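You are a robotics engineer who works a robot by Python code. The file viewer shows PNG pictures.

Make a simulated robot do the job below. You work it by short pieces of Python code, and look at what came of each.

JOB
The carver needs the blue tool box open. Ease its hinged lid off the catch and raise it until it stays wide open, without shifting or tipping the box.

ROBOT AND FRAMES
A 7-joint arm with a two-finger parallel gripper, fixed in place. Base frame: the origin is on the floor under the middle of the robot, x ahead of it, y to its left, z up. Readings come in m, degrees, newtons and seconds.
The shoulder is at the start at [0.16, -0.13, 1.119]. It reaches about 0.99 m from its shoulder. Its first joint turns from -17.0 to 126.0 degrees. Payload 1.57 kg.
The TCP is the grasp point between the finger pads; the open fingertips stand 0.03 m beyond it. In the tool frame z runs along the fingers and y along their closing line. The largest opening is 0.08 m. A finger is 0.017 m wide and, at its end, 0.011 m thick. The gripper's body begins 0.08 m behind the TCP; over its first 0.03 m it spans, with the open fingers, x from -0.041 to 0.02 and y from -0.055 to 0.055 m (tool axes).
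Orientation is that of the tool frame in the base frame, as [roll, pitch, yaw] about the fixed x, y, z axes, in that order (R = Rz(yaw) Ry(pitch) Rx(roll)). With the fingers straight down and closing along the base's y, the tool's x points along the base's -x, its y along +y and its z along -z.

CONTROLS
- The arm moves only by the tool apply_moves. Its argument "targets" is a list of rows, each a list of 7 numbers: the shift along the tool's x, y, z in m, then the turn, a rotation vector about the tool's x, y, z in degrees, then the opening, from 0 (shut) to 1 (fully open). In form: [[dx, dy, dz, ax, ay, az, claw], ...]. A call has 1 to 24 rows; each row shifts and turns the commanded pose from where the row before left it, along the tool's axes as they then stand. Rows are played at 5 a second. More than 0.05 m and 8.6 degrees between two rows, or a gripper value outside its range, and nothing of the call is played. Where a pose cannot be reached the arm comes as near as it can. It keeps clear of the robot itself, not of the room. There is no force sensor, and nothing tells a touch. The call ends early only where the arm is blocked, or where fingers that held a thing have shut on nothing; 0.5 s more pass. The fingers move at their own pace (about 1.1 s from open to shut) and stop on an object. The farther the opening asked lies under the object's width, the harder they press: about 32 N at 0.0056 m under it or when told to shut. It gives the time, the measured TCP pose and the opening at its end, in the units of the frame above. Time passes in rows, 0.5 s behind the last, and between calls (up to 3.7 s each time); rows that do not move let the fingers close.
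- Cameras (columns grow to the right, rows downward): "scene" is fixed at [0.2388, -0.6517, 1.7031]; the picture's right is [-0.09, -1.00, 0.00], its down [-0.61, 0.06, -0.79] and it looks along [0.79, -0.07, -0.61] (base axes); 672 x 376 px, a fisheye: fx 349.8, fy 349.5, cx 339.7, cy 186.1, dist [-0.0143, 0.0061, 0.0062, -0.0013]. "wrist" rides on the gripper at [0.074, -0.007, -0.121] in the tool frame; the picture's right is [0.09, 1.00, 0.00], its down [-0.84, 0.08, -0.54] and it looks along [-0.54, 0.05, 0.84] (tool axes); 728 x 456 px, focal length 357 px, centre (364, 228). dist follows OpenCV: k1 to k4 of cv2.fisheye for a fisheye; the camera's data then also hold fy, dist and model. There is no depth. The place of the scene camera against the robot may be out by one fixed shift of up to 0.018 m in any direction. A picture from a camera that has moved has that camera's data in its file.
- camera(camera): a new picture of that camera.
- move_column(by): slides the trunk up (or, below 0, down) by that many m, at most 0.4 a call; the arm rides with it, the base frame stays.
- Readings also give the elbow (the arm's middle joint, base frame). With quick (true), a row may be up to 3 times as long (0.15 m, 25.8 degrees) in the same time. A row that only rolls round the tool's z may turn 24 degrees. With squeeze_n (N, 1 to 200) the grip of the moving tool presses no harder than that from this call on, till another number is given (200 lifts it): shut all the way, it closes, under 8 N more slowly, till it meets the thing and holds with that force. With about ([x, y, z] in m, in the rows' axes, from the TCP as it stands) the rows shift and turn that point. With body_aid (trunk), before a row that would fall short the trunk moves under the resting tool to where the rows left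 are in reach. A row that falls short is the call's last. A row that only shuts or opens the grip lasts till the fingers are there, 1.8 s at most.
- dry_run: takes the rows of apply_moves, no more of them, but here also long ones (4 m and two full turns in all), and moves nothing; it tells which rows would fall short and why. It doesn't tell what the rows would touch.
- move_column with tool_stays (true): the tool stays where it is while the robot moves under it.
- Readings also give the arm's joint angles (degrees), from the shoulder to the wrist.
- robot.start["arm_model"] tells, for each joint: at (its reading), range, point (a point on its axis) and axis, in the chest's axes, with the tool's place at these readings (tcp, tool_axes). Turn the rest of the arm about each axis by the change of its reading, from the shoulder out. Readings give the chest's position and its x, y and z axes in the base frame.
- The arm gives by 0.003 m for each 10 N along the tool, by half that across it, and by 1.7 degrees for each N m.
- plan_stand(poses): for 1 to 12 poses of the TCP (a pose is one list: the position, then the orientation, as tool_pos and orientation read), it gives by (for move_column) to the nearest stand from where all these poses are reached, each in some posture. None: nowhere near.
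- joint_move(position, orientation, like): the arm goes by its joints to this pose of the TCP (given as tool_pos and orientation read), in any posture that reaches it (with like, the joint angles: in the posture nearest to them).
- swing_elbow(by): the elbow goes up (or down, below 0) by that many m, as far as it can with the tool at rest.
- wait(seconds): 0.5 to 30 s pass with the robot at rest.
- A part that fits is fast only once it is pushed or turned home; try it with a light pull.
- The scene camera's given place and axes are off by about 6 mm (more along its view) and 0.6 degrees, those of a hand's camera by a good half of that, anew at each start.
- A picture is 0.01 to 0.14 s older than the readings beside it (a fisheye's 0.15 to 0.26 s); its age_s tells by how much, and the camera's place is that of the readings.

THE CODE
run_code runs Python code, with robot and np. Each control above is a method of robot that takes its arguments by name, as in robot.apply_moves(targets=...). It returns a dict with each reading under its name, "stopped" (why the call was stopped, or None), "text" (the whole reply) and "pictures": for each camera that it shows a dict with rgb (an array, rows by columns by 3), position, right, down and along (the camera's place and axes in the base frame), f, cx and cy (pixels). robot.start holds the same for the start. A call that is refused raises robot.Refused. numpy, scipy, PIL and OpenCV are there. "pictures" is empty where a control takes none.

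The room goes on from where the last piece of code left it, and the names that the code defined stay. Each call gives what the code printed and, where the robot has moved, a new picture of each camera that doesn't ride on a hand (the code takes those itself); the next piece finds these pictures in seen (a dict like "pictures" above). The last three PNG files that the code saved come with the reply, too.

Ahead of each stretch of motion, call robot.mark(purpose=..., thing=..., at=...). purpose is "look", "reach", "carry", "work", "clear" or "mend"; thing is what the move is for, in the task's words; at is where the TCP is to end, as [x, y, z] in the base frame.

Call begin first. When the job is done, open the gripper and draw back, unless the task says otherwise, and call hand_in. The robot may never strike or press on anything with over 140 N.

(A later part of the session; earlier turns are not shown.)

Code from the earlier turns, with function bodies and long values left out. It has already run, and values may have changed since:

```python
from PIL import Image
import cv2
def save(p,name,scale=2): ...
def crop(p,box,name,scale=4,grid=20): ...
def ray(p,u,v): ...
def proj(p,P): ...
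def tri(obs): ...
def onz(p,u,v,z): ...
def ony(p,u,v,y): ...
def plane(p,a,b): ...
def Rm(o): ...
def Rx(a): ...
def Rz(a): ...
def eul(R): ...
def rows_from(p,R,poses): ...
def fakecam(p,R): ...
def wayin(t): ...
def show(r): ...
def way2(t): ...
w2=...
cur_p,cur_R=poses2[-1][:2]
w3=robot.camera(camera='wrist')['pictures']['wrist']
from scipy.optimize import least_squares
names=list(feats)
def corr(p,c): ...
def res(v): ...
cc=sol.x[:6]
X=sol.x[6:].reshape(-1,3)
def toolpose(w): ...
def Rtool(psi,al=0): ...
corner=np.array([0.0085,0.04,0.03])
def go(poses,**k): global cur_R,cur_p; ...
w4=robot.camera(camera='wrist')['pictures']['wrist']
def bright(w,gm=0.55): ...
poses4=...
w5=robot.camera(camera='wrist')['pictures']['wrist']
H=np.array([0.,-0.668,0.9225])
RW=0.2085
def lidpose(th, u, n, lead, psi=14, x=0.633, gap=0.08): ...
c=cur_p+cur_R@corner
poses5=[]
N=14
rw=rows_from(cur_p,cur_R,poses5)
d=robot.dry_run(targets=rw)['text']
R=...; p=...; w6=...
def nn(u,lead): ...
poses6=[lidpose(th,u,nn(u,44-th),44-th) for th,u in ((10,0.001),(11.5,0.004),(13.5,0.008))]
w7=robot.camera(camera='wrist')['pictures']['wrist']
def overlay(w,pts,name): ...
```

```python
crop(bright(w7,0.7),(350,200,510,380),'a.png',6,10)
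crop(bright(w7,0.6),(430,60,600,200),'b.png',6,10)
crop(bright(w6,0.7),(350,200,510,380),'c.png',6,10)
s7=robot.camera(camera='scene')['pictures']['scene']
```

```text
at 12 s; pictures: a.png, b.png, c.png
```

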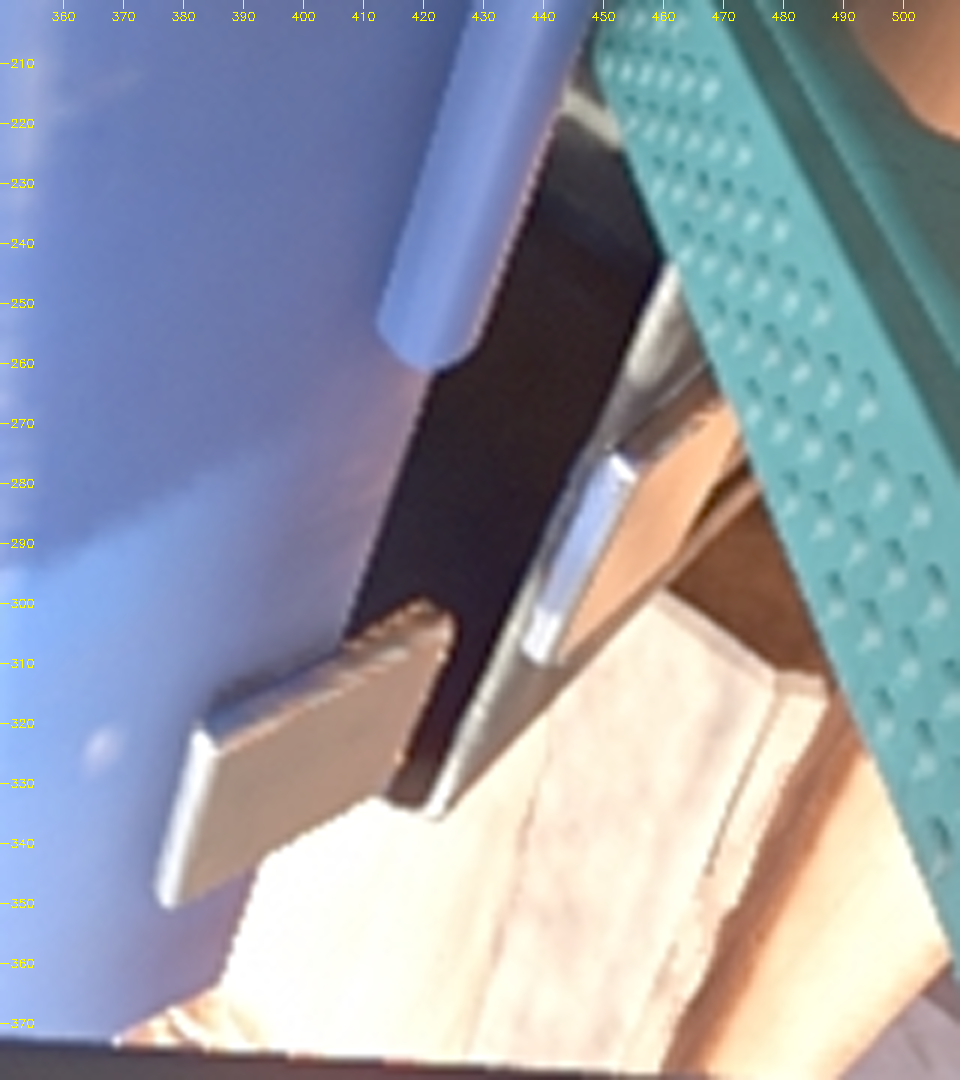

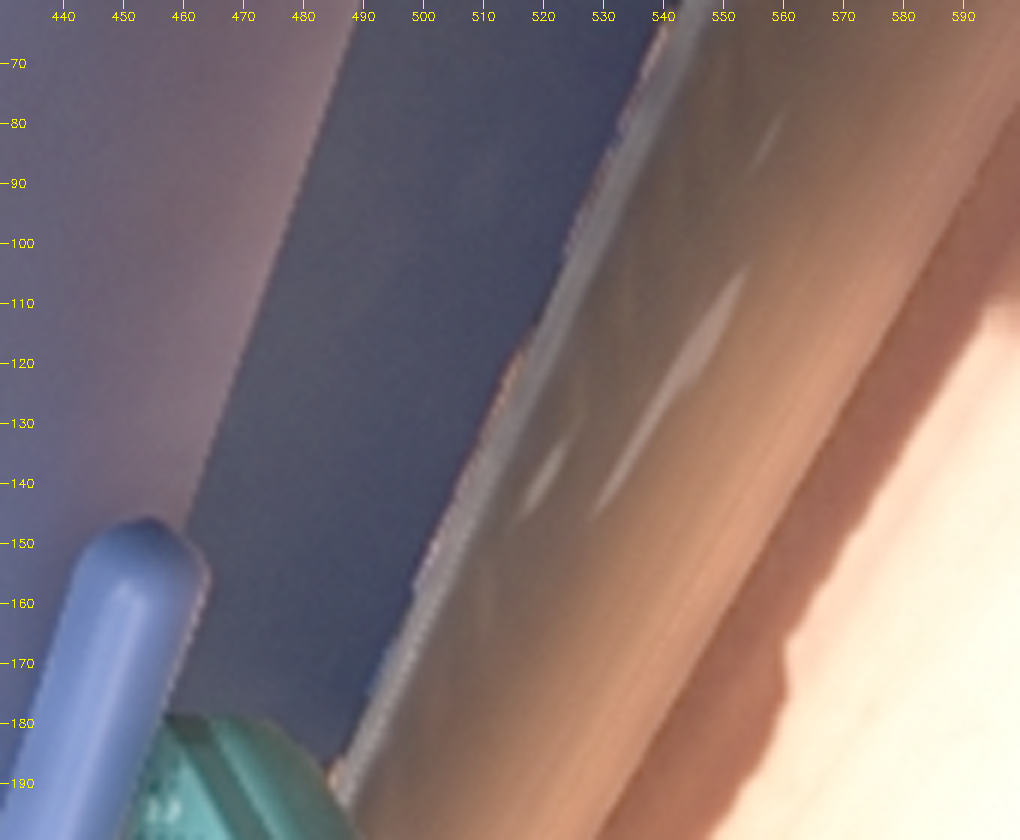

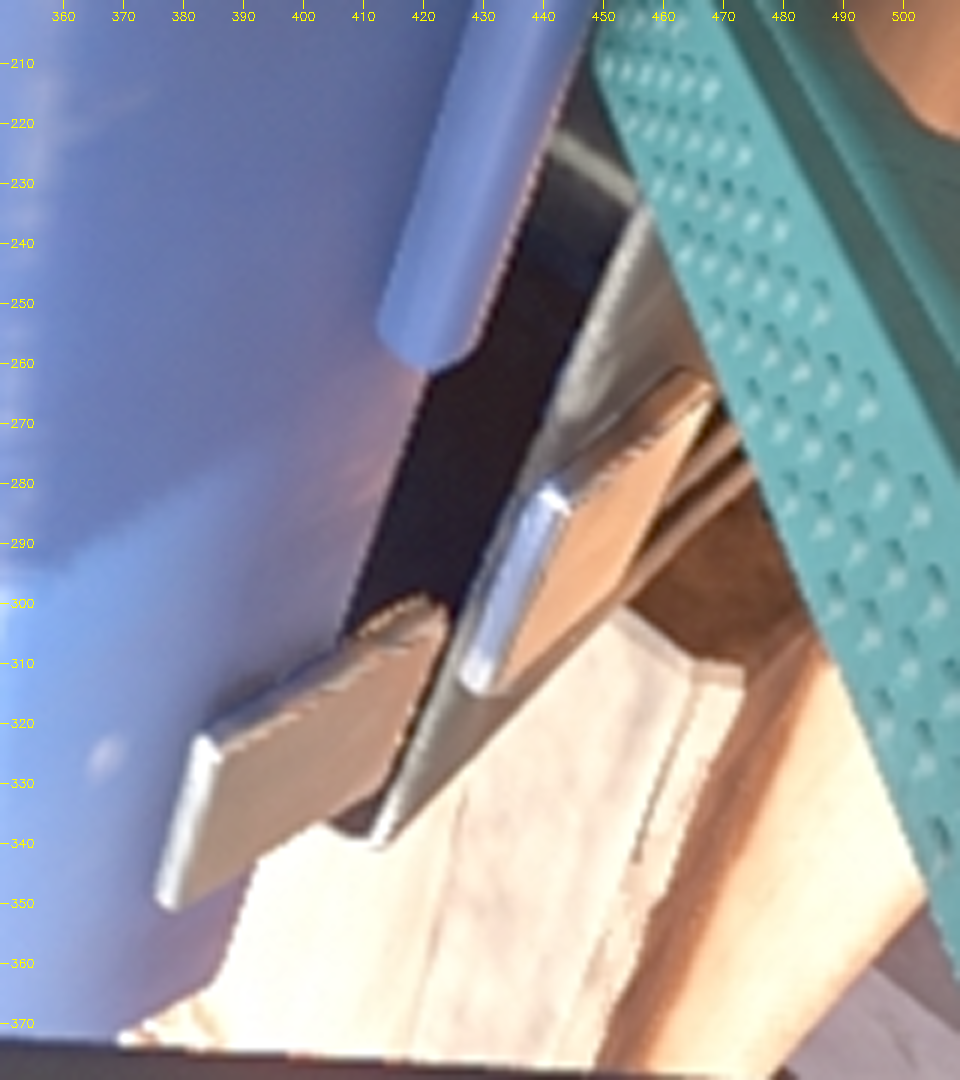

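```python
F=dict(zip(names,X))
def fitbase(w,obs,free_z=True):
    wc=corr(w,cc)
    f=lambda v:np.concatenate([proj(wc,F[n]+[v[0],v[1],v[2]*free_z])[0]-q for n,q in obs.items()]+[[v[0]/0.002]])
    s=least_squares(f,np.zeros(3));return s.x.round(4),s.fun.round(1)
o6=dict(scuff=(507,143.5),tail=(516.5,149.5),glint=(441.5,282.5),clasp_bn=(468.5,263.5))
o7=dict(scuff=(520,139.5),tail=(528,146),glint=(453.3,277.5))
o5=dict(scuff=(517.5,177.5),tail=(549.5,201.3),clasp_bn=(478.3,312.5))
for w,o in((w5,o5),(w6,o6),(w7,o7)):print(fitbase(w,o),fitbase(w,o,False))
def fitlid(w,obs,th0):
    wc=corr(w,cc)
    f=lambda v:np.concatenate([proj(wc,H+[0,v[1],0]+Rx(v[0])@(F[n]-H))[0]-q for n,q in obs.items()])
    s=least_squares(f,[th0,0]);p,R=toolpose(w)
    return s.x.round(4),s.fun.round(1),(Rx(-s.x[0])@(p+R@corner-H-[0,s.x[1],0])-[0,RW,0]).round(4)
F['tabroot']=tri([(corr(w3,cc),411,121),(corr(w4,cc),439,139.5),(corr(w2,cc),403,88.5)])[0];print(F['tabroot'])
print(fitlid(w5,dict(lidspot=(366.5,297.5),clasp_tf=(373.5,334),tabroot=(455,140.7)),4))
print(fitlid(w6,dict(lidspot=(367.3,325.5),clasp_tf=(378,351),tabroot=(453.5,146)),9))
print(fitlid(w7,dict(lidspot=(366.5,324.5),clasp_tf=(378,350.5),tabroot=(453.5,145.7)),13))
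```

```text
(array([-0.0002,  0.0001, -0.0001]), array([ 0.1,  0.2,  0. , -0.1, -0.2, -0.1, -0.1])) (array([-0.0003,  0.0002,  0.    ]), array([ 0.1,  0.2,  0. , -0.2, -0.2, -0. , -0.2]))
(array([ 0.0015, -0.0042, -0.0011]), array([-0.5, -0.1,  1.5,  0.2, -0.1,  0.6, -1.1, -1. ,  0.8])) (array([ 0.0008, -0.0038,  0.    ]), array([-0.5, -0.4,  1.6,  0. , -0.4,  1.1, -1.3, -0.6,  0.4]))
(array([ 0.0024, -0.0126, -0.0016]), array([-0.5, -0.1,  1.5, -0.1, -1.2, -0.1,  1.2])) (array([ 0.0014, -0.0121,  0.    ]), array([-0.5, -0.2,  1.5, -0.2, -1.6,  0.7,  0.7]))
[ 0.6143 -0.457   0.9304]
(array([3.895e+00, 5.000e-04]), array([-1.2,  0.1,  0.2, -0. ,  0.6, -0.3]), array([0.6328, 0.0024, 0.0029]))
(array([ 8.6133e+00, -2.5000e-03]), array([-0.4,  0.3, -0.7,  0. ,  0.7, -0.5]), array([6.332e-01, 2.800e-03, 2.000e-04]))
(array([ 1.14841e+01, -1.02000e-02]), array([-0.3, -0.2, -1.2, -0.1,  1. , -0.1]), array([6.333e-01, 2.300e-03, 2.000e-04]))
at 12 s; pictures: none, as the robot has not moved
```

```python
H0=H.copy();H=H0+[0,-0.0102,0]
c=cur_p+cur_R@corner;q=Rx(-11.5)@(c-H)-[0,RW,0];print(q)
U0=-q[1]
poses7=[]
for i in range(1,8):
    t=i/7
    poses7.append(lidpose(11.5+3*t,U0,q[2]+0.0013*t,32.5-13*t,gap=0.08-0.022*t))
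poses7.append((poses7[-1][0],poses7[-1][1],0.048/0.08))
robot.mark(purpose='mend',thing="hinged lid of the blue tool box: pinch it to draw the box back",at=[float(x) for x in poses7[-1][0]])
r8=go(poses7,squeeze_n=12)
w8=robot.camera(camera='wrist')['pictures']['wrist']
overlay(corr(w8,cc),X[[0,1,3,4,5,8,9]],'w8.png')
crop(bright(w8),(380,120,520,280),'a.png',7,10)
```

```text
[ 6.33000000e-01  2.05308993e-03 -1.90647194e-04]
{'stopped': None, 'time': 14.7, 'tool_pos': [0.6327, -0.4657, 1.0179], 'orientation': [-123.2, 7.6, -168.1], 'gripper_width': 0.0581, 'joint angles': [39.5, 34.2, 23.4, 120.5, -109.0, 55.5, 62.6], 'elbow': [0.3678, -0.2814, 1.4306], 'chest position': [0.1605, -0.0003, 1.1184]}
cmd [ 0.634  -0.465   1.0178] [-123.2    7.8 -168.3]
at 15 s; pictures: scene, w8.png, a.png
```

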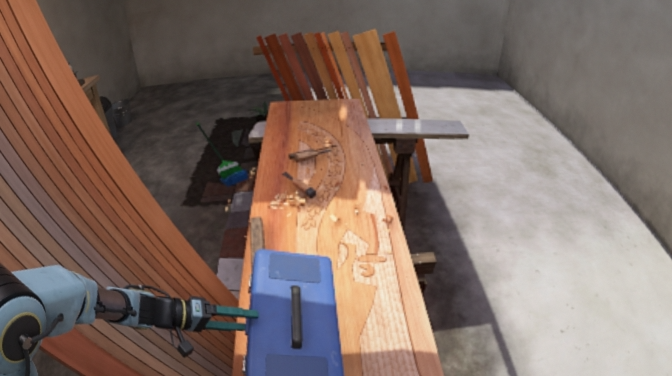

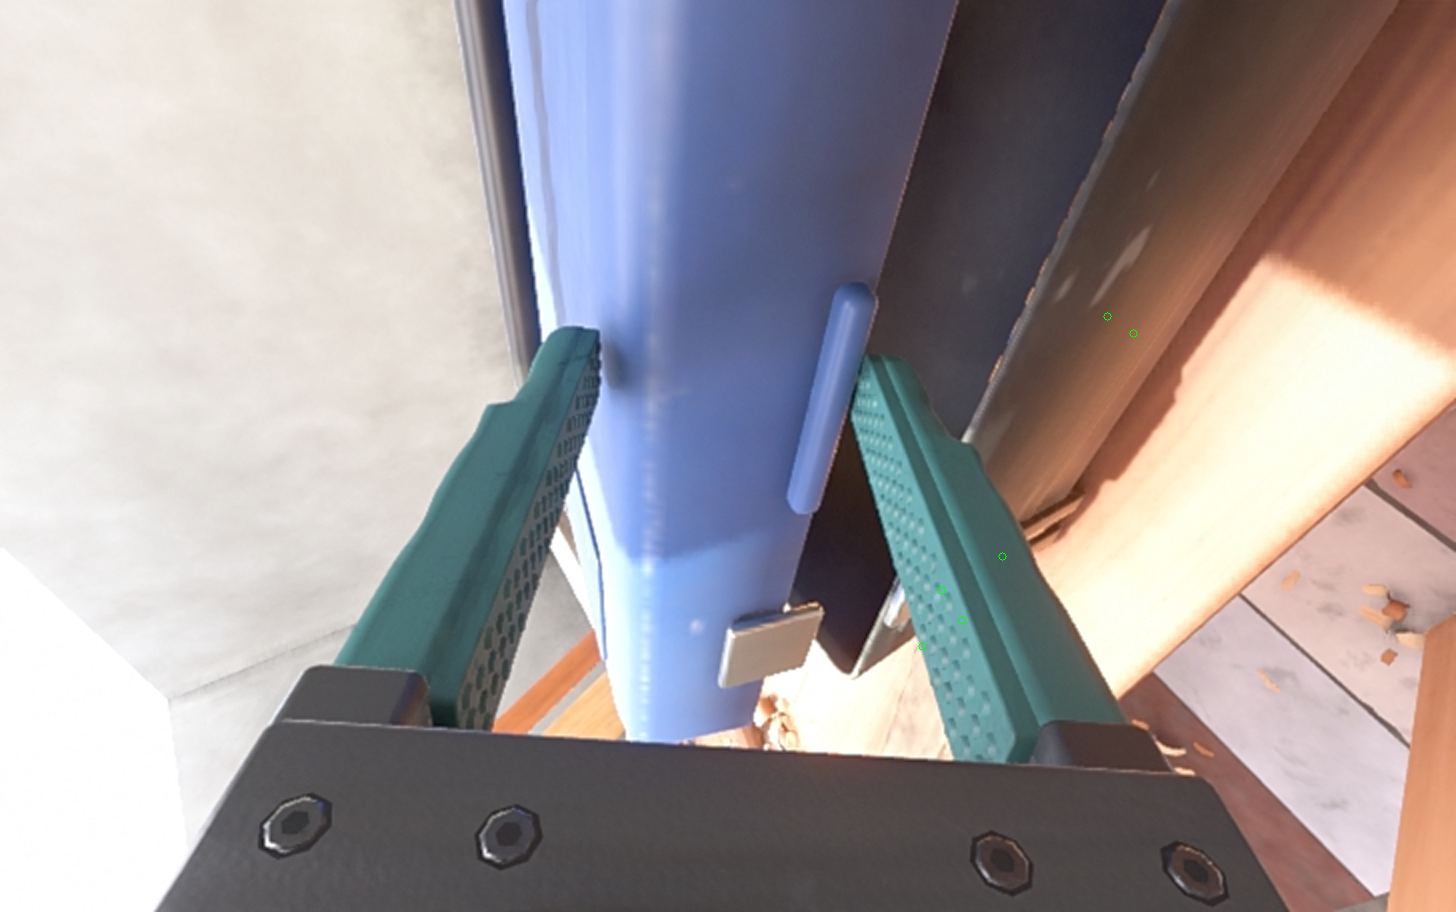

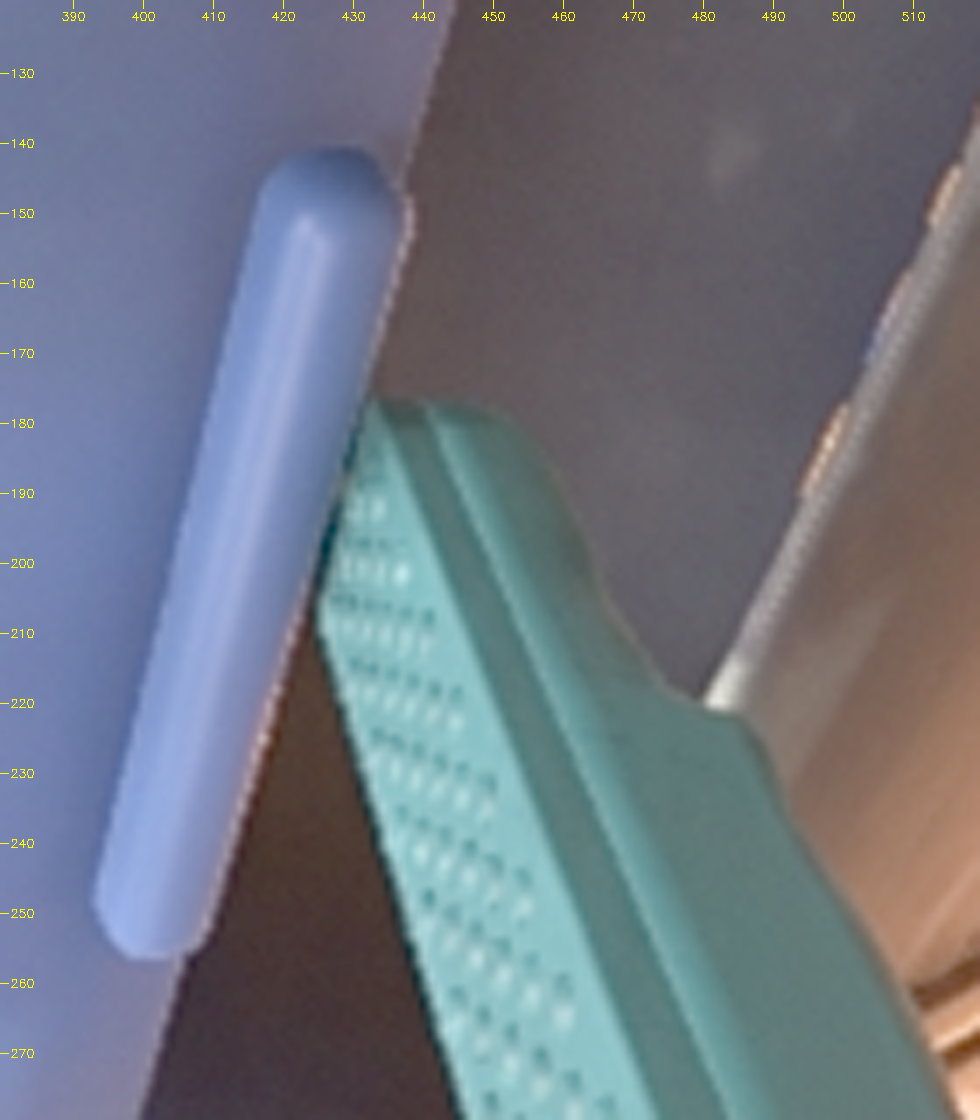

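```python
def fitlid(w,obs,th0,gap=0.08):
    wc=corr(w,cc)
    f=lambda v:np.concatenate([proj(wc,H0+[0,v[1],0]+Rx(v[0])@(F[n]-H0))[0]-q for n,q in obs.items()])
    s=least_squares(f,[th0,0]);p,R=toolpose(w)
    return s.x.round(4),s.fun.round(1),[(Rx(-s.x[0])@(p+R@[0.0085,sg*gap/2,0.03]-H0-[0,s.x[1],0])-[0,RW,0]).round(4) for sg in(1,-1)]
np.set_printoptions(suppress=True)
print(fitbase(w8,dict(scuff=(533,144),tail=(553,140.5)),False))
print(fitlid(w8,dict(lidspot=(347.8,313),clasp_tf=(360.5,343.5),tabroot=(427,140.4)),14,0.0581))
crop(bright(w8,0.7),(480,60,620,200),'b.png',7,10)
```

```text
(array([-0.0037, -0.013 ,  0.    ]), array([ 2.6, -6.3, -3.2,  7.3, -1.8]))
(array([14.0519, -0.0124]), array([-0.4, -0.5, -0.7, -0.8,  0.6,  1.1]), [array([0.6321, 0.0032, 0.0021]), array([ 0.6324, -0.0167,  0.0567])])
at 15 s; pictures: b.png
```

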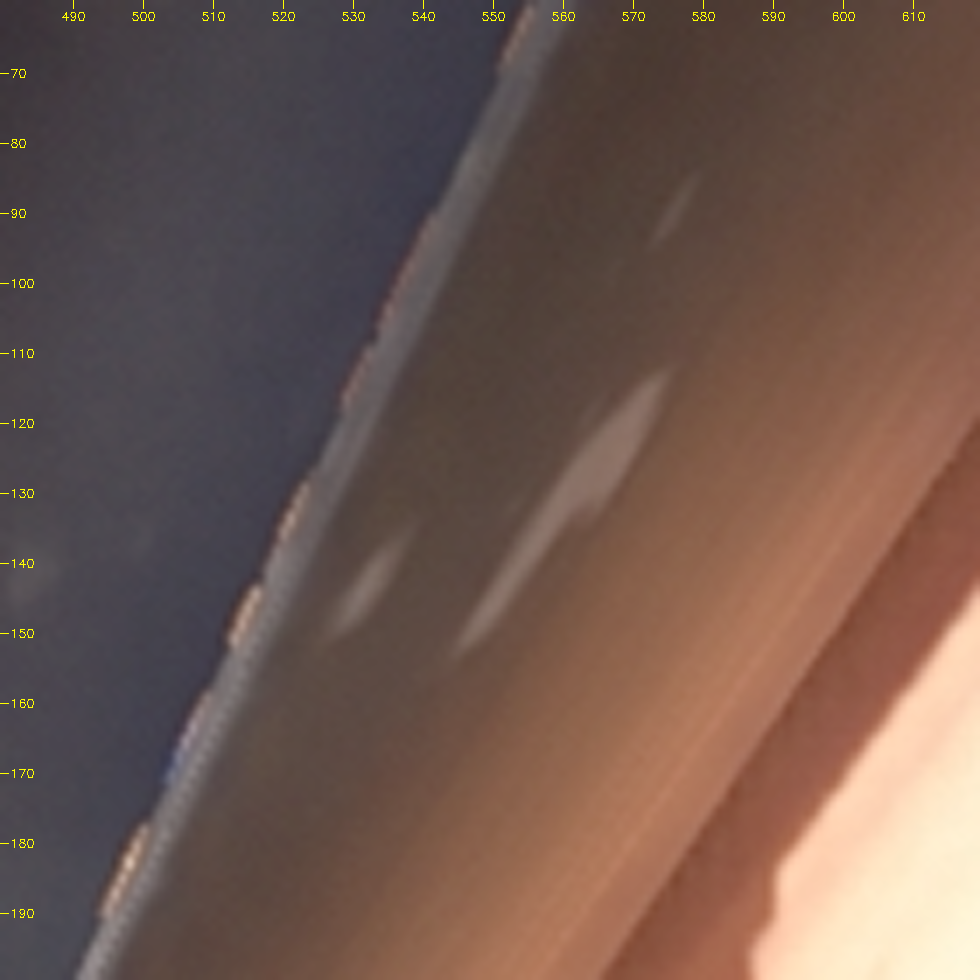

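```python
def match(wa,wb,box,m=25):
    x0,y0,x1,y1=box
    a=bright(wa)['rgb'][y0:y1,x0:x1];b=bright(wb)['rgb'][y0-m:y1+m,x0-m:x1+m]
    r=cv2.matchTemplate(cv2.resize(b,None,fx=4,fy=4,interpolation=cv2.INTER_CUBIC),cv2.resize(a,None,fx=4,fy=4,interpolation=cv2.INTER_CUBIC),cv2.TM_CCOEFF_NORMED)
    _,s,_,l=cv2.minMaxLoc(r);return np.array(l)/4-m,round(s,2)
print(fitbase(w8,dict(scuff=(532.5,143.5),tail=(544.5,154)),False))
G=0.6;pa=cur_p.copy()
robot.mark(purpose='mend',thing="blue tool box: draw it back to its place",at=[float(x) for x in pa+[0,0.0125,0]])
go([(pa+[0,0.003,0],cur_R,G)])
w9=robot.camera(camera='wrist')['pictures']['wrist']
m=match(w8,w9,(410,133,436,160));print(m,match(w8,w9,(522,110,580,158)))
if np.linalg.norm(m[0])<1.3:
    go([(pa+[0,d,0],cur_R,G) for d in(0.006,0.0095,0.0125)])
    w9=robot.camera(camera='wrist')['pictures']['wrist']
    print(match(w8,w9,(410,133,436,160)),match(w8,w9,(522,110,580,158)))
overlay(corr(w9,cc),X[[0,1,3,4,5,8,9]],'w9.png')
```

```text
(array([ 0.0004, -0.0135,  0.    ]), array([-1.2,  0.5,  1.3, -0.6,  0.2]))
{'stopped': None, 'time': 15.3, 'tool_pos': [0.6339, -0.4664, 1.0172], 'orientation': [-123.0, 7.6, -168.2], 'gripper_width': 0.0581, 'joint angles': [39.3, 34.3, 23.4, 120.6, -109.3, 55.8, 63.0], 'elbow': [0.3678, -0.2814, 1.4306], 'chest position': [0.1605, -0.0006, 1.1195]}
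cmd [ 0.634  -0.462   1.0178] [-123.2    7.8 -168.3]
(array([0., 0.]), 1.0) (array([-1.,  1.]), 0.97)
{'stopped': None, 'time': 16.5, 'tool_pos': [0.6329, -0.457, 1.0199], 'orientation': [-123.1, 7.4, -168.4], 'gripper_width': 0.0576, 'joint angles': [38.4, 34.0, 23.7, 121.1, -107.9, 56.6, 62.9], 'elbow': [0.3707, -0.274, 1.4349], 'chest position': [0.1604, -0.0006, 1.1196]}
cmd [ 0.634  -0.4525  1.0178] [-123.2    7.8 -168.3]
(array([-1., -2.]), 0.99) (array([-2.  , -0.75]), 0.97)
at 16 s; pictures: scene, w9.png
```

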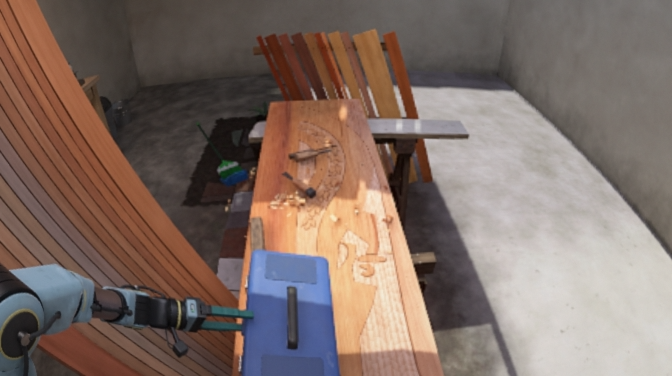

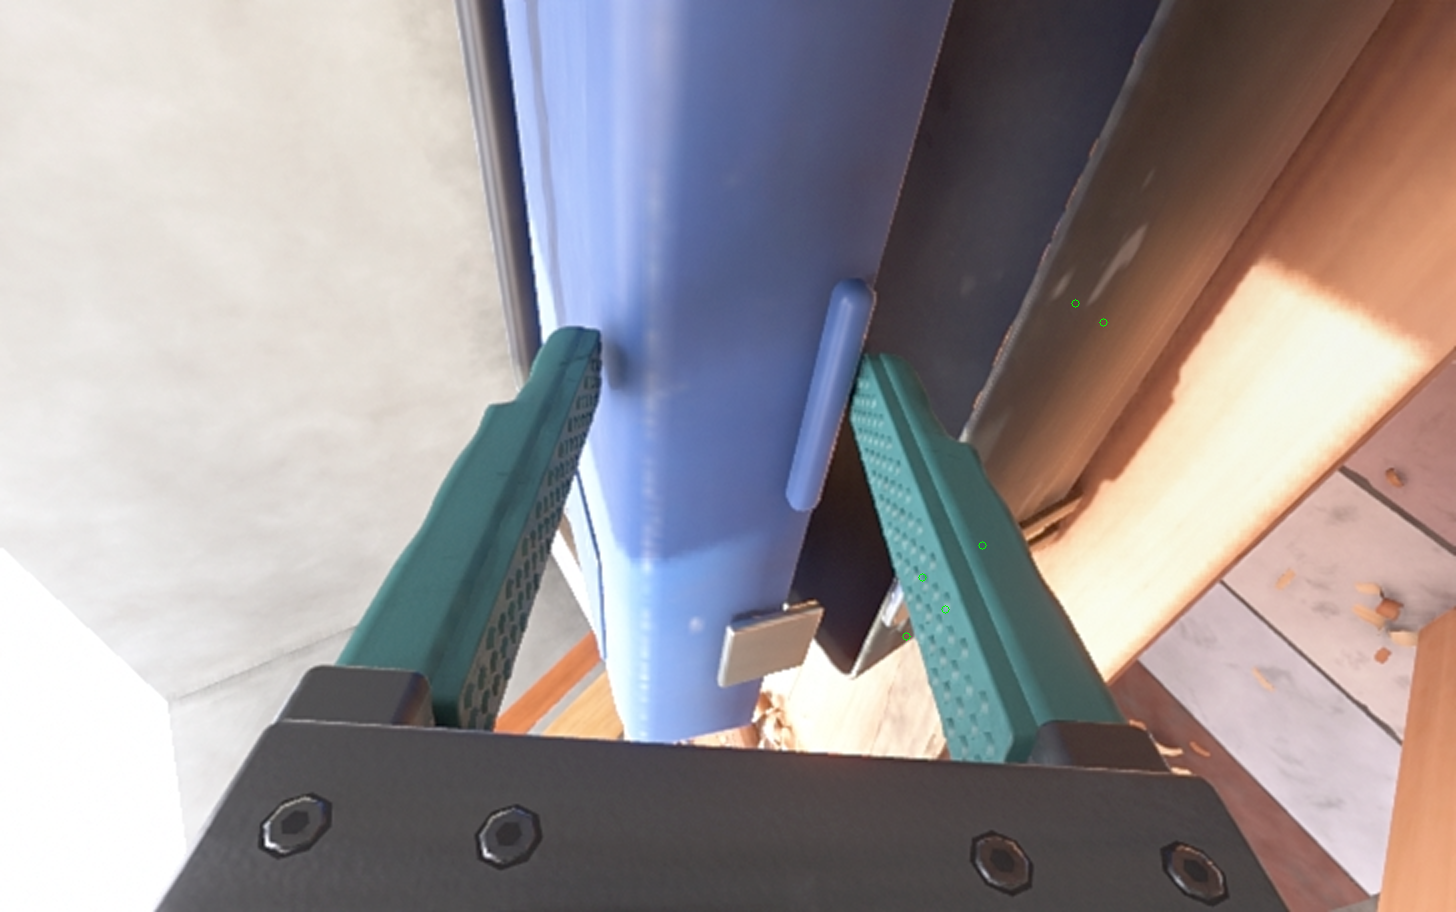

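```python
print(fitbase(w9,dict(scuff=(530.5,142.75),tail=(542.5,153.25)),False))
H=H0+[0,-0.004,0]
pa=cur_p+np.array([0,-0.004,0.0005]);Ra=cur_R.copy();TH0=14.5
def arc(th,push=0.):
    rad=Rx(th)@np.array([0,1.,0])
    return H+Rx(th-TH0)@(pa-H)-push*rad,Rx(th-TH0)@Ra
poses8=[(*arc(th,0.0012*(th-TH0)/26),G) for th in (15.5,18,21.5,25.5,29.5,33.5,37,40)]
robot.mark(purpose='work',thing="hinged lid of the blue tool box: raise it",at=[float(x) for x in poses8[-1][0]])
r10=go(poses8)
w10=robot.camera(camera='wrist')['pictures']['wrist']
s10=robot.camera(camera='scene')['pictures']['scene']
print(match(w8,w10,(410,133,436,160)))
p,R=toolpose(w10);print('dev in lid frame',Rx(-40)@(p-cur_p),Rx(-40)@(np.array(r10['tool_pos'])-cur_p))
overlay(corr(w10,cc),X[[0,1,3,4,5,8,9]],'w10.png')
crop(bright(w10),(380,120,520,280),'a.png',7,10)
```

```text
(array([-0.0014, -0.0058,  0.    ]), array([-1.3,  0.4,  1.3, -0.3, -0.7]))
{'stopped': None, 'time': 18.4, 'tool_pos': [0.6355, -0.5172, 1.1015], 'orientation': [-148.8, 11.6, -172.6], 'gripper_width': 0.0571, 'joint angles': [60.9, 27.1, 36.0, 103.8, -59.0, 38.6, 7.1], 'elbow': [0.2827, -0.3008, 1.4632], 'chest position': [0.1601, -0.0004, 1.1199]}
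cmd [ 0.634  -0.5196  1.1009] [-148.7   12.  -172.8]
(array([-1., -4.]), 0.97)
dev in lid frame [-0.00010517  0.00262712 -0.00128292] [ 0.00151014  0.00221735 -0.00113888]
at 18 s; pictures: scene, w10.png, a.png
```

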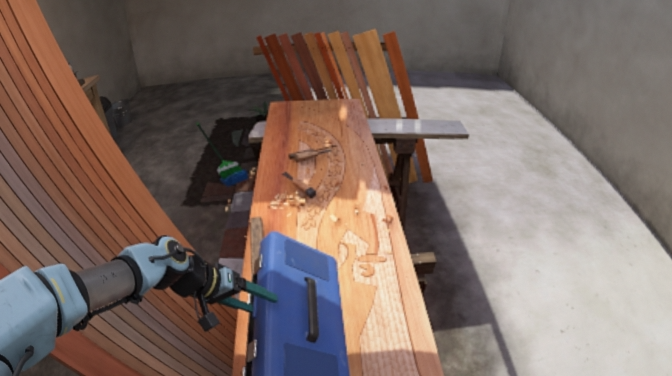

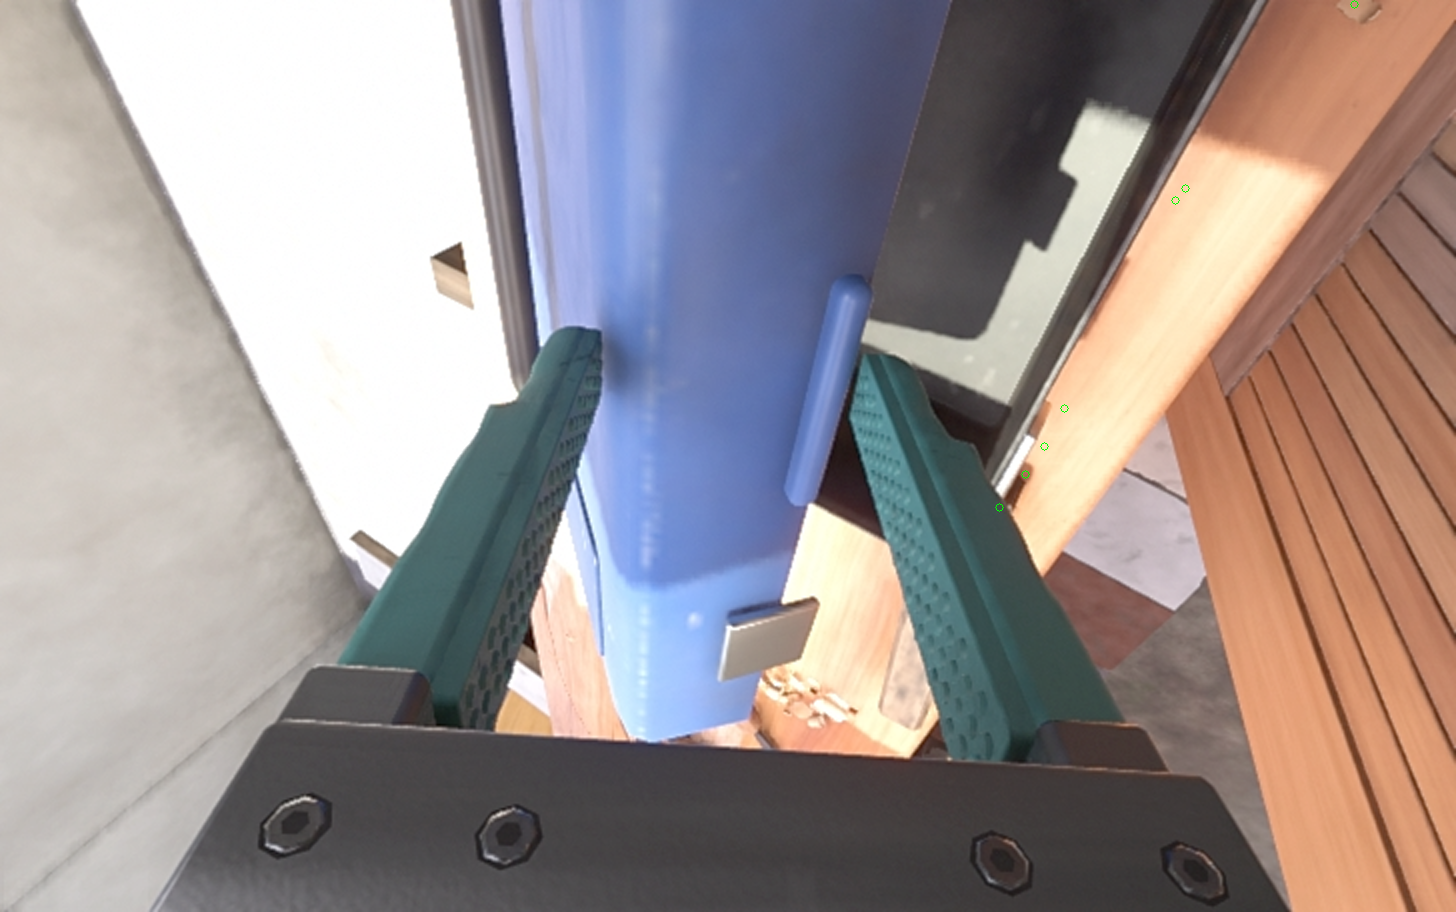

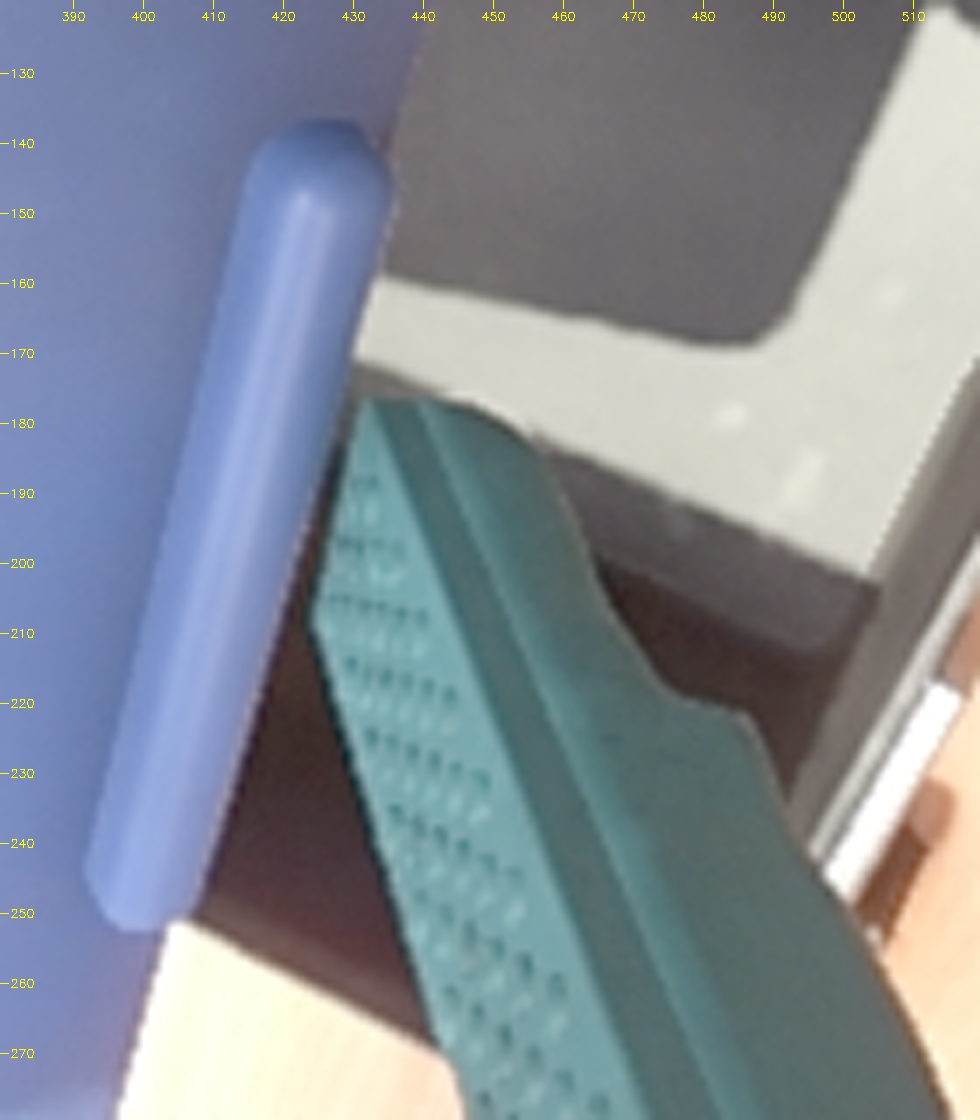

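```python
print(fitlid(w10,dict(lidspot=(347.3,309.7),clasp_tf=(360,340.5),tabroot=(426,136.4)),40,0.0571))
print(fitbase(w10,dict(glint=(514.5,219)),False))
def fitlid2(w,obs,th,gap):
    wc=corr(w,cc)
    f=lambda v:np.concatenate([proj(wc,H0+v[:3]+Rx(v[3])@(F[n]-H0))[0]-q for n,q in obs.items()]+[[(v[3]-th)/0.5]])
    s=least_squares(f,[0,0,0,th]);p,R=toolpose(w)
    return s.x.round(4),s.fun.round(1),[(Rx(-s.x[3])@(p+R@[0.0085,sg*gap/2,0.03]-H0-s.x[:3])-[0,RW,0]).round(4) for sg in(1,-1)]
print(fitlid2(w8,dict(lidspot=(347.8,313),clasp_tf=(360.5,343.5),tabroot=(427,140.4)),14,0.0581))
print(fitlid2(w10,dict(lidspot=(347.3,309.7),clasp_tf=(360,340.5),tabroot=(426,136.4)),39.5,0.0571))
```

```text
(array([39.1669, -0.0038]), array([-0.7, -0.3, -1.2, -0.4,  1.2,  0.3]), [array([0.6325, 0.0056, 0.0034]), array([ 0.6331, -0.0143,  0.0569])])
(array([-0.0005, -0.0065,  0.    ]), array([-0.1,  0.1, -0.3]))
(array([-0.0008, -0.0121,  0.0011, 13.8925]), array([-0.6, -0.1, -0.8, -0.4,  0.8,  0.3, -0.2]), [array([0.6329, 0.0026, 0.0017]), array([ 0.6331, -0.0174,  0.0563])])
(array([ 0.    , -0.0034, -0.0004, 39.3442]), array([-0.7, -0.3, -1.2, -0.4,  1.1,  0.4, -0.3]), [array([0.6325, 0.0055, 0.0033]), array([ 0.633 , -0.0142,  0.0569])])
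at 18 s; pictures: none, as the robot has not moved
```

```python
fd=Rx(40+19.5)@np.array([0,-1.,0])
pb=cur_p.copy()
robot.mark(purpose='mend',thing="tab of the lid: seat the finger deeper",at=[float(x) for x in pb+0.0035*fd])
r11=go([(pb+0.002*fd,cur_R,G),(pb+0.0035*fd,cur_R,0.061/0.08)],squeeze_n=3)
w11=robot.camera(camera='wrist')['pictures']['wrist']
print(match(w10,w11,(410,130,433,157)),match(w10,w11,(495,210,525,250)))
p,R=toolpose(w11);print('dev in lid frame',Rx(-40)@(p-cur_p),Rx(-40)@(np.array(r11['tool_pos'])-cur_p))
overlay(corr(w11,cc),X[[0,1,3,4,5,8,9]],'w11.png')
crop(bright(w11),(380,120,520,280),'a.png',7,10)
```

```text
{'stopped': None, 'time': 19.4, 'tool_pos': [0.6348, -0.5215, 1.0981], 'orientation': [-148.6, 12.0, -172.8], 'gripper_width': 0.0615, 'joint angles': [60.6, 27.4, 35.2, 103.8, -59.8, 37.8, 8.0], 'elbow': [0.2837, -0.3087, 1.4626], 'chest position': [0.1604, -0.0004, 1.1198]}
cmd [ 0.634  -0.5214  1.0979] [-148.7   12.  -172.8]
(array([5.  , 5.75]), 0.99) (array([ 3.75, -1.5 ]), 0.92)
dev in lid frame [-0.00030875 -0.00078679 -0.00161514] [0.00081014 0.00003712 0.00018888]
at 19 s; pictures: scene, w11.png, a.png
```

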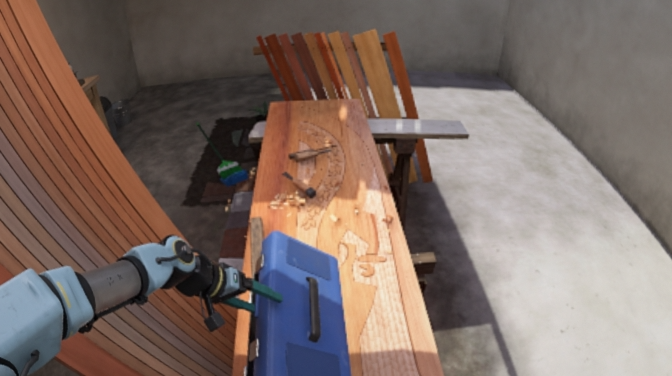

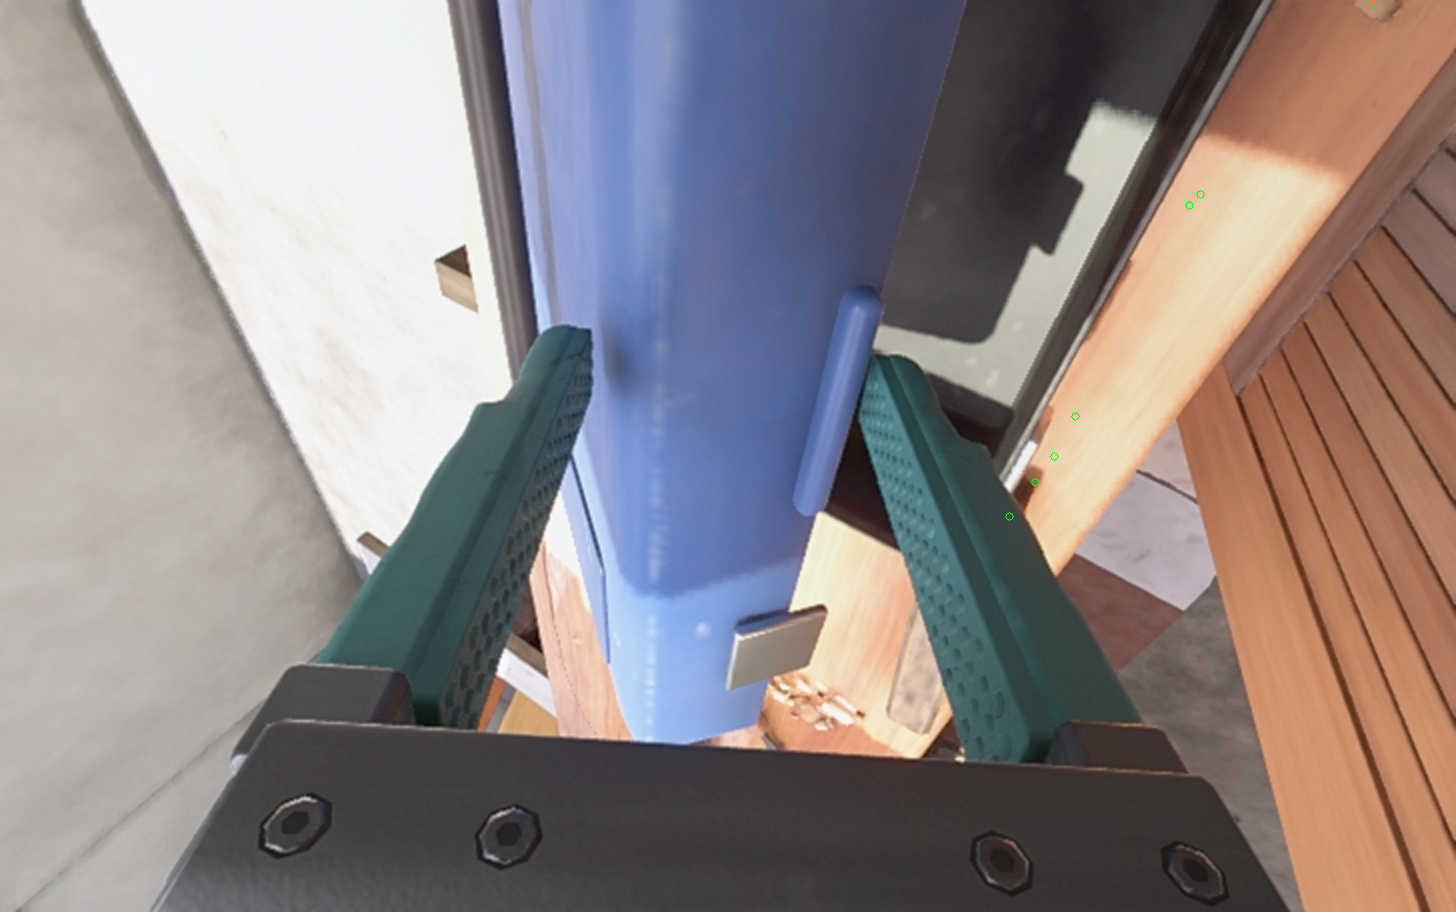

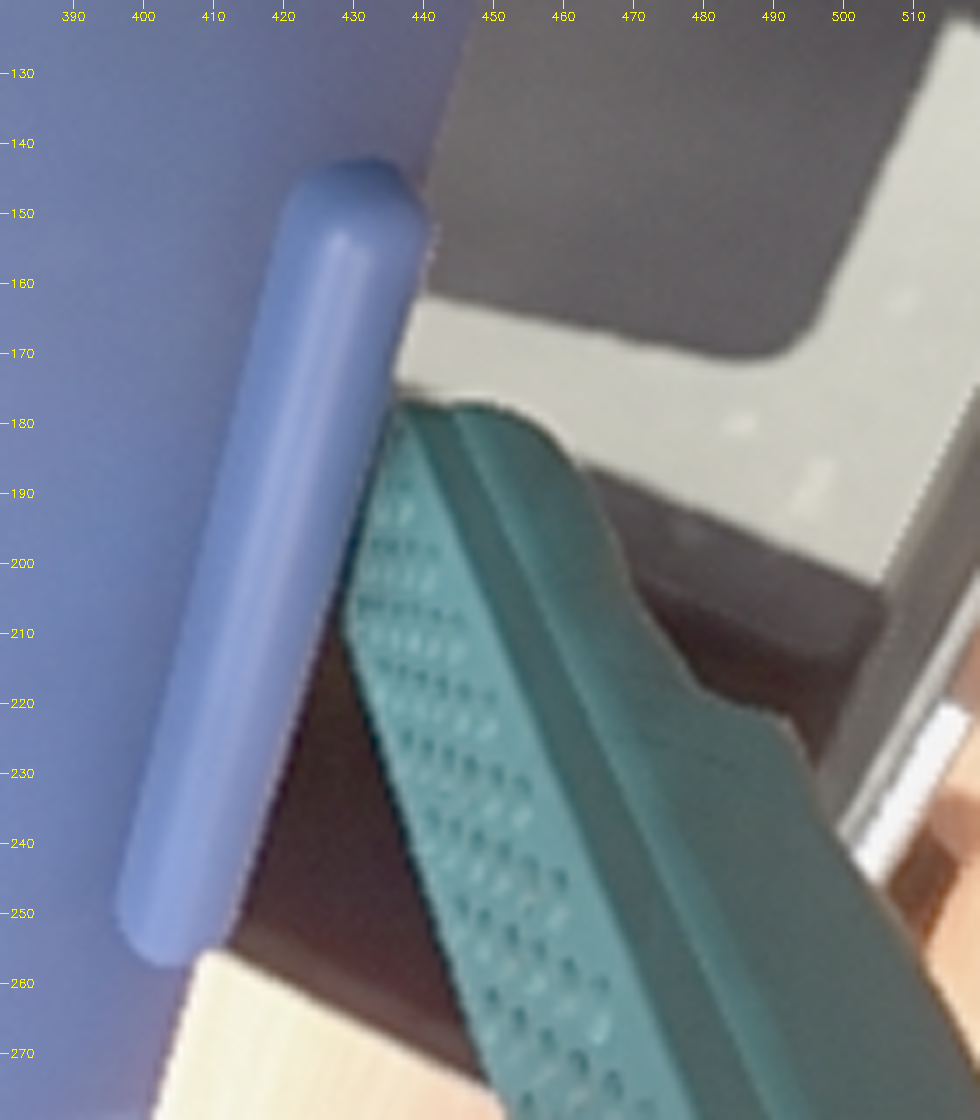

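```python
print(fitlid(w11,dict(lidspot=(351,314.3),clasp_tf=(364,344.5),tabroot=(431.3,142.1)),39,0.0615))
print(fitbase(w11,dict(glint=(515.7,221.7)),False))
s11=robot.camera(camera='scene')['pictures']['scene']
print(match(w10,w11,(210,115,232,155),8),match(w10,w11,(520,130,560,200),8), match(w10,w11,(565,30,620,110),8), match(w10,w11,(600,90,660,200),8))
crop(s10,(215,215,365,376),'a.png',7,10);crop(s11,(215,215,365,376),'b.png',7,10)
```

```text
(array([37.9106, -0.0079]), array([-0.1,  0.4, -0.7,  0.1,  0.5, -0.6]), [array([0.6327, 0.0027, 0.0018]), array([ 0.6327, -0.0198,  0.059 ])])
(array([-0.0007, -0.0099,  0.    ]), array([-0.1,  0.2, -0.4]))
(array([2. , 1.5]), 1.0) (array([1.25, 2.75]), 0.99) (array([3., 0.]), 1.0) (array([7., 2.]), 0.99)
at 19 s; pictures: a.png, b.png
```

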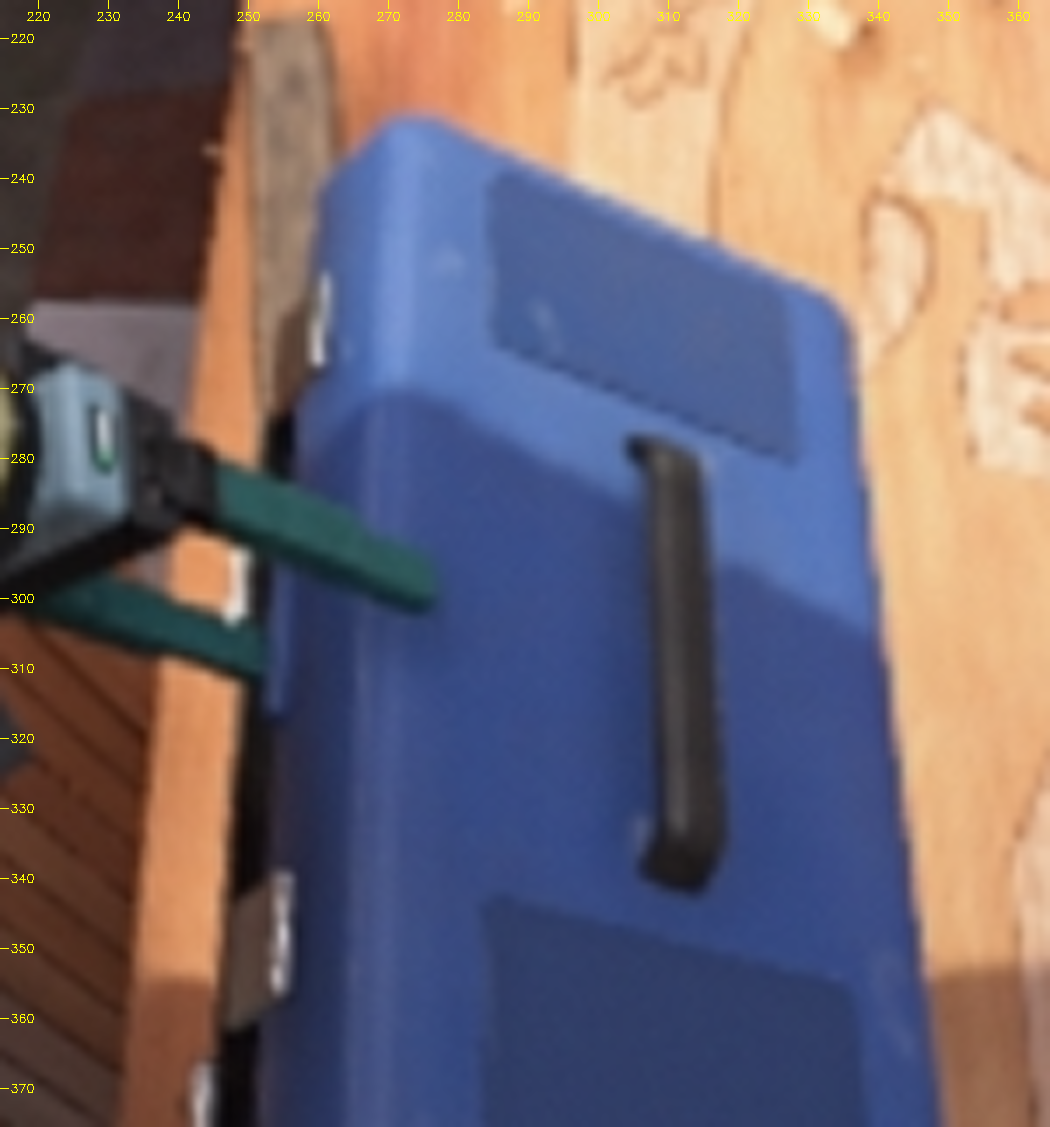

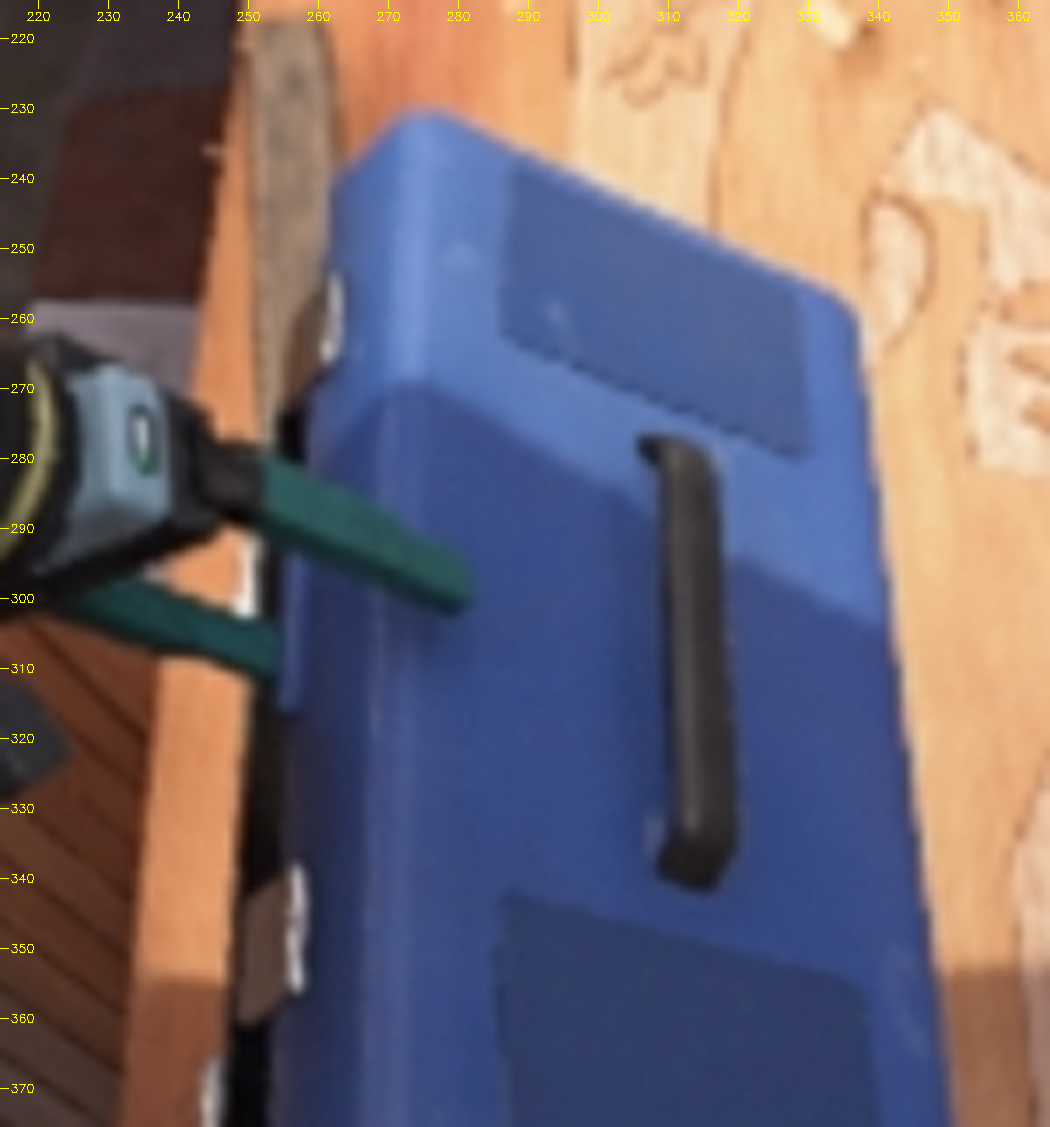

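```python
H=H0+[0,-0.0038,0]
def lidcoords(p,R,gap):
    c=p+R@[0.0085,gap/2,0.03]-H
    th=np.degrees(np.arctan2(c[2],c[1])-np.arcsin(0.0018/0.21));return th,np.hypot(c[1],c[2])-RW
print('cmd',lidcoords(cur_p,cur_R,0.0615),'meas',lidcoords(*toolpose(w11),0.0615),lidcoords(np.array(r11['tool_pos']),Rm(r11['orientation']),0.0615))
poses9=[(*lidpose(th,-0.0022,0.0018,20,gap=0.0585)[:2],G) for th in (40,42,44.5,47.5,50.5,53.5,56.5,59,61)]
rest=[(*lidpose(th,-0.0022,0.0018,20,gap=0.0585)[:2],G) for th in (65,70,75,78,81,84)]
print(robot.dry_run(targets=rows_from(cur_p,cur_R,poses9+rest))['text'])
robot.mark(purpose='work',thing="hinged lid of the blue tool box: raise it",at=[float(x) for x in poses9[-1][0]])
r12=go(poses9,squeeze_n=8)
w12=robot.camera(camera='wrist')['pictures']['wrist']
s12=robot.camera(camera='scene')['pictures']['scene']
print(match(w8,w12,(410,133,436,160)))
print('meas',lidcoords(*toolpose(w12),r12['gripper_width']),lidcoords(np.array(r12['tool_pos']),Rm(r12['orientation']),r12['gripper_width']))
overlay(corr(w12,cc),X[[0,1,3,4,5,8,9]],'w12.png')
crop(bright(w12),(380,120,520,280),'a.png',7,10);crop(s12,(215,215,365,376),'b.png',7,10)
```

```text
cmd (np.float64(39.05026804683576), np.float64(0.00036649539990255)) meas (np.float64(38.60755761200271), np.float64(-0.0004295422409527072)) (np.float64(39.114629504801336), np.float64(0.0003072010265350311))
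would fall short: row 15 (row 15: the arm is stretched; short by 0.014 m and 3.0 degrees; no clear posture reaches the last pose from here; it does with the tool turned by [-29.0, 2.0, -7.0] degrees about the base axes; with body_aid the robot looks for a place from which the rows are in reach)
{'stopped': None, 'time': 21.7, 'tool_pos': [0.6333, -0.5979, 1.1454], 'orientation': [-170.7, 13.9, -177.5], 'gripper_width': 0.0581, 'joint angles': [74.1, 40.5, 49.0, 75.7, -32.3, 60.4, -26.1], 'elbow': [0.2676, -0.3949, 1.4089], 'chest position': [0.1602, -0.0005, 1.1199]}
cmd [ 0.634  -0.5952  1.143 ] [-170.7   13.8 -177.8]
(array([0.  , 2.25]), 0.82)
meas (np.float64(61.45255206644775), np.float64(0.003584252067271032)) (np.float64(61.99490914716857), np.float64(0.002981138134479533))
at 22 s; pictures: scene, w12.png, a.png, b.png
```

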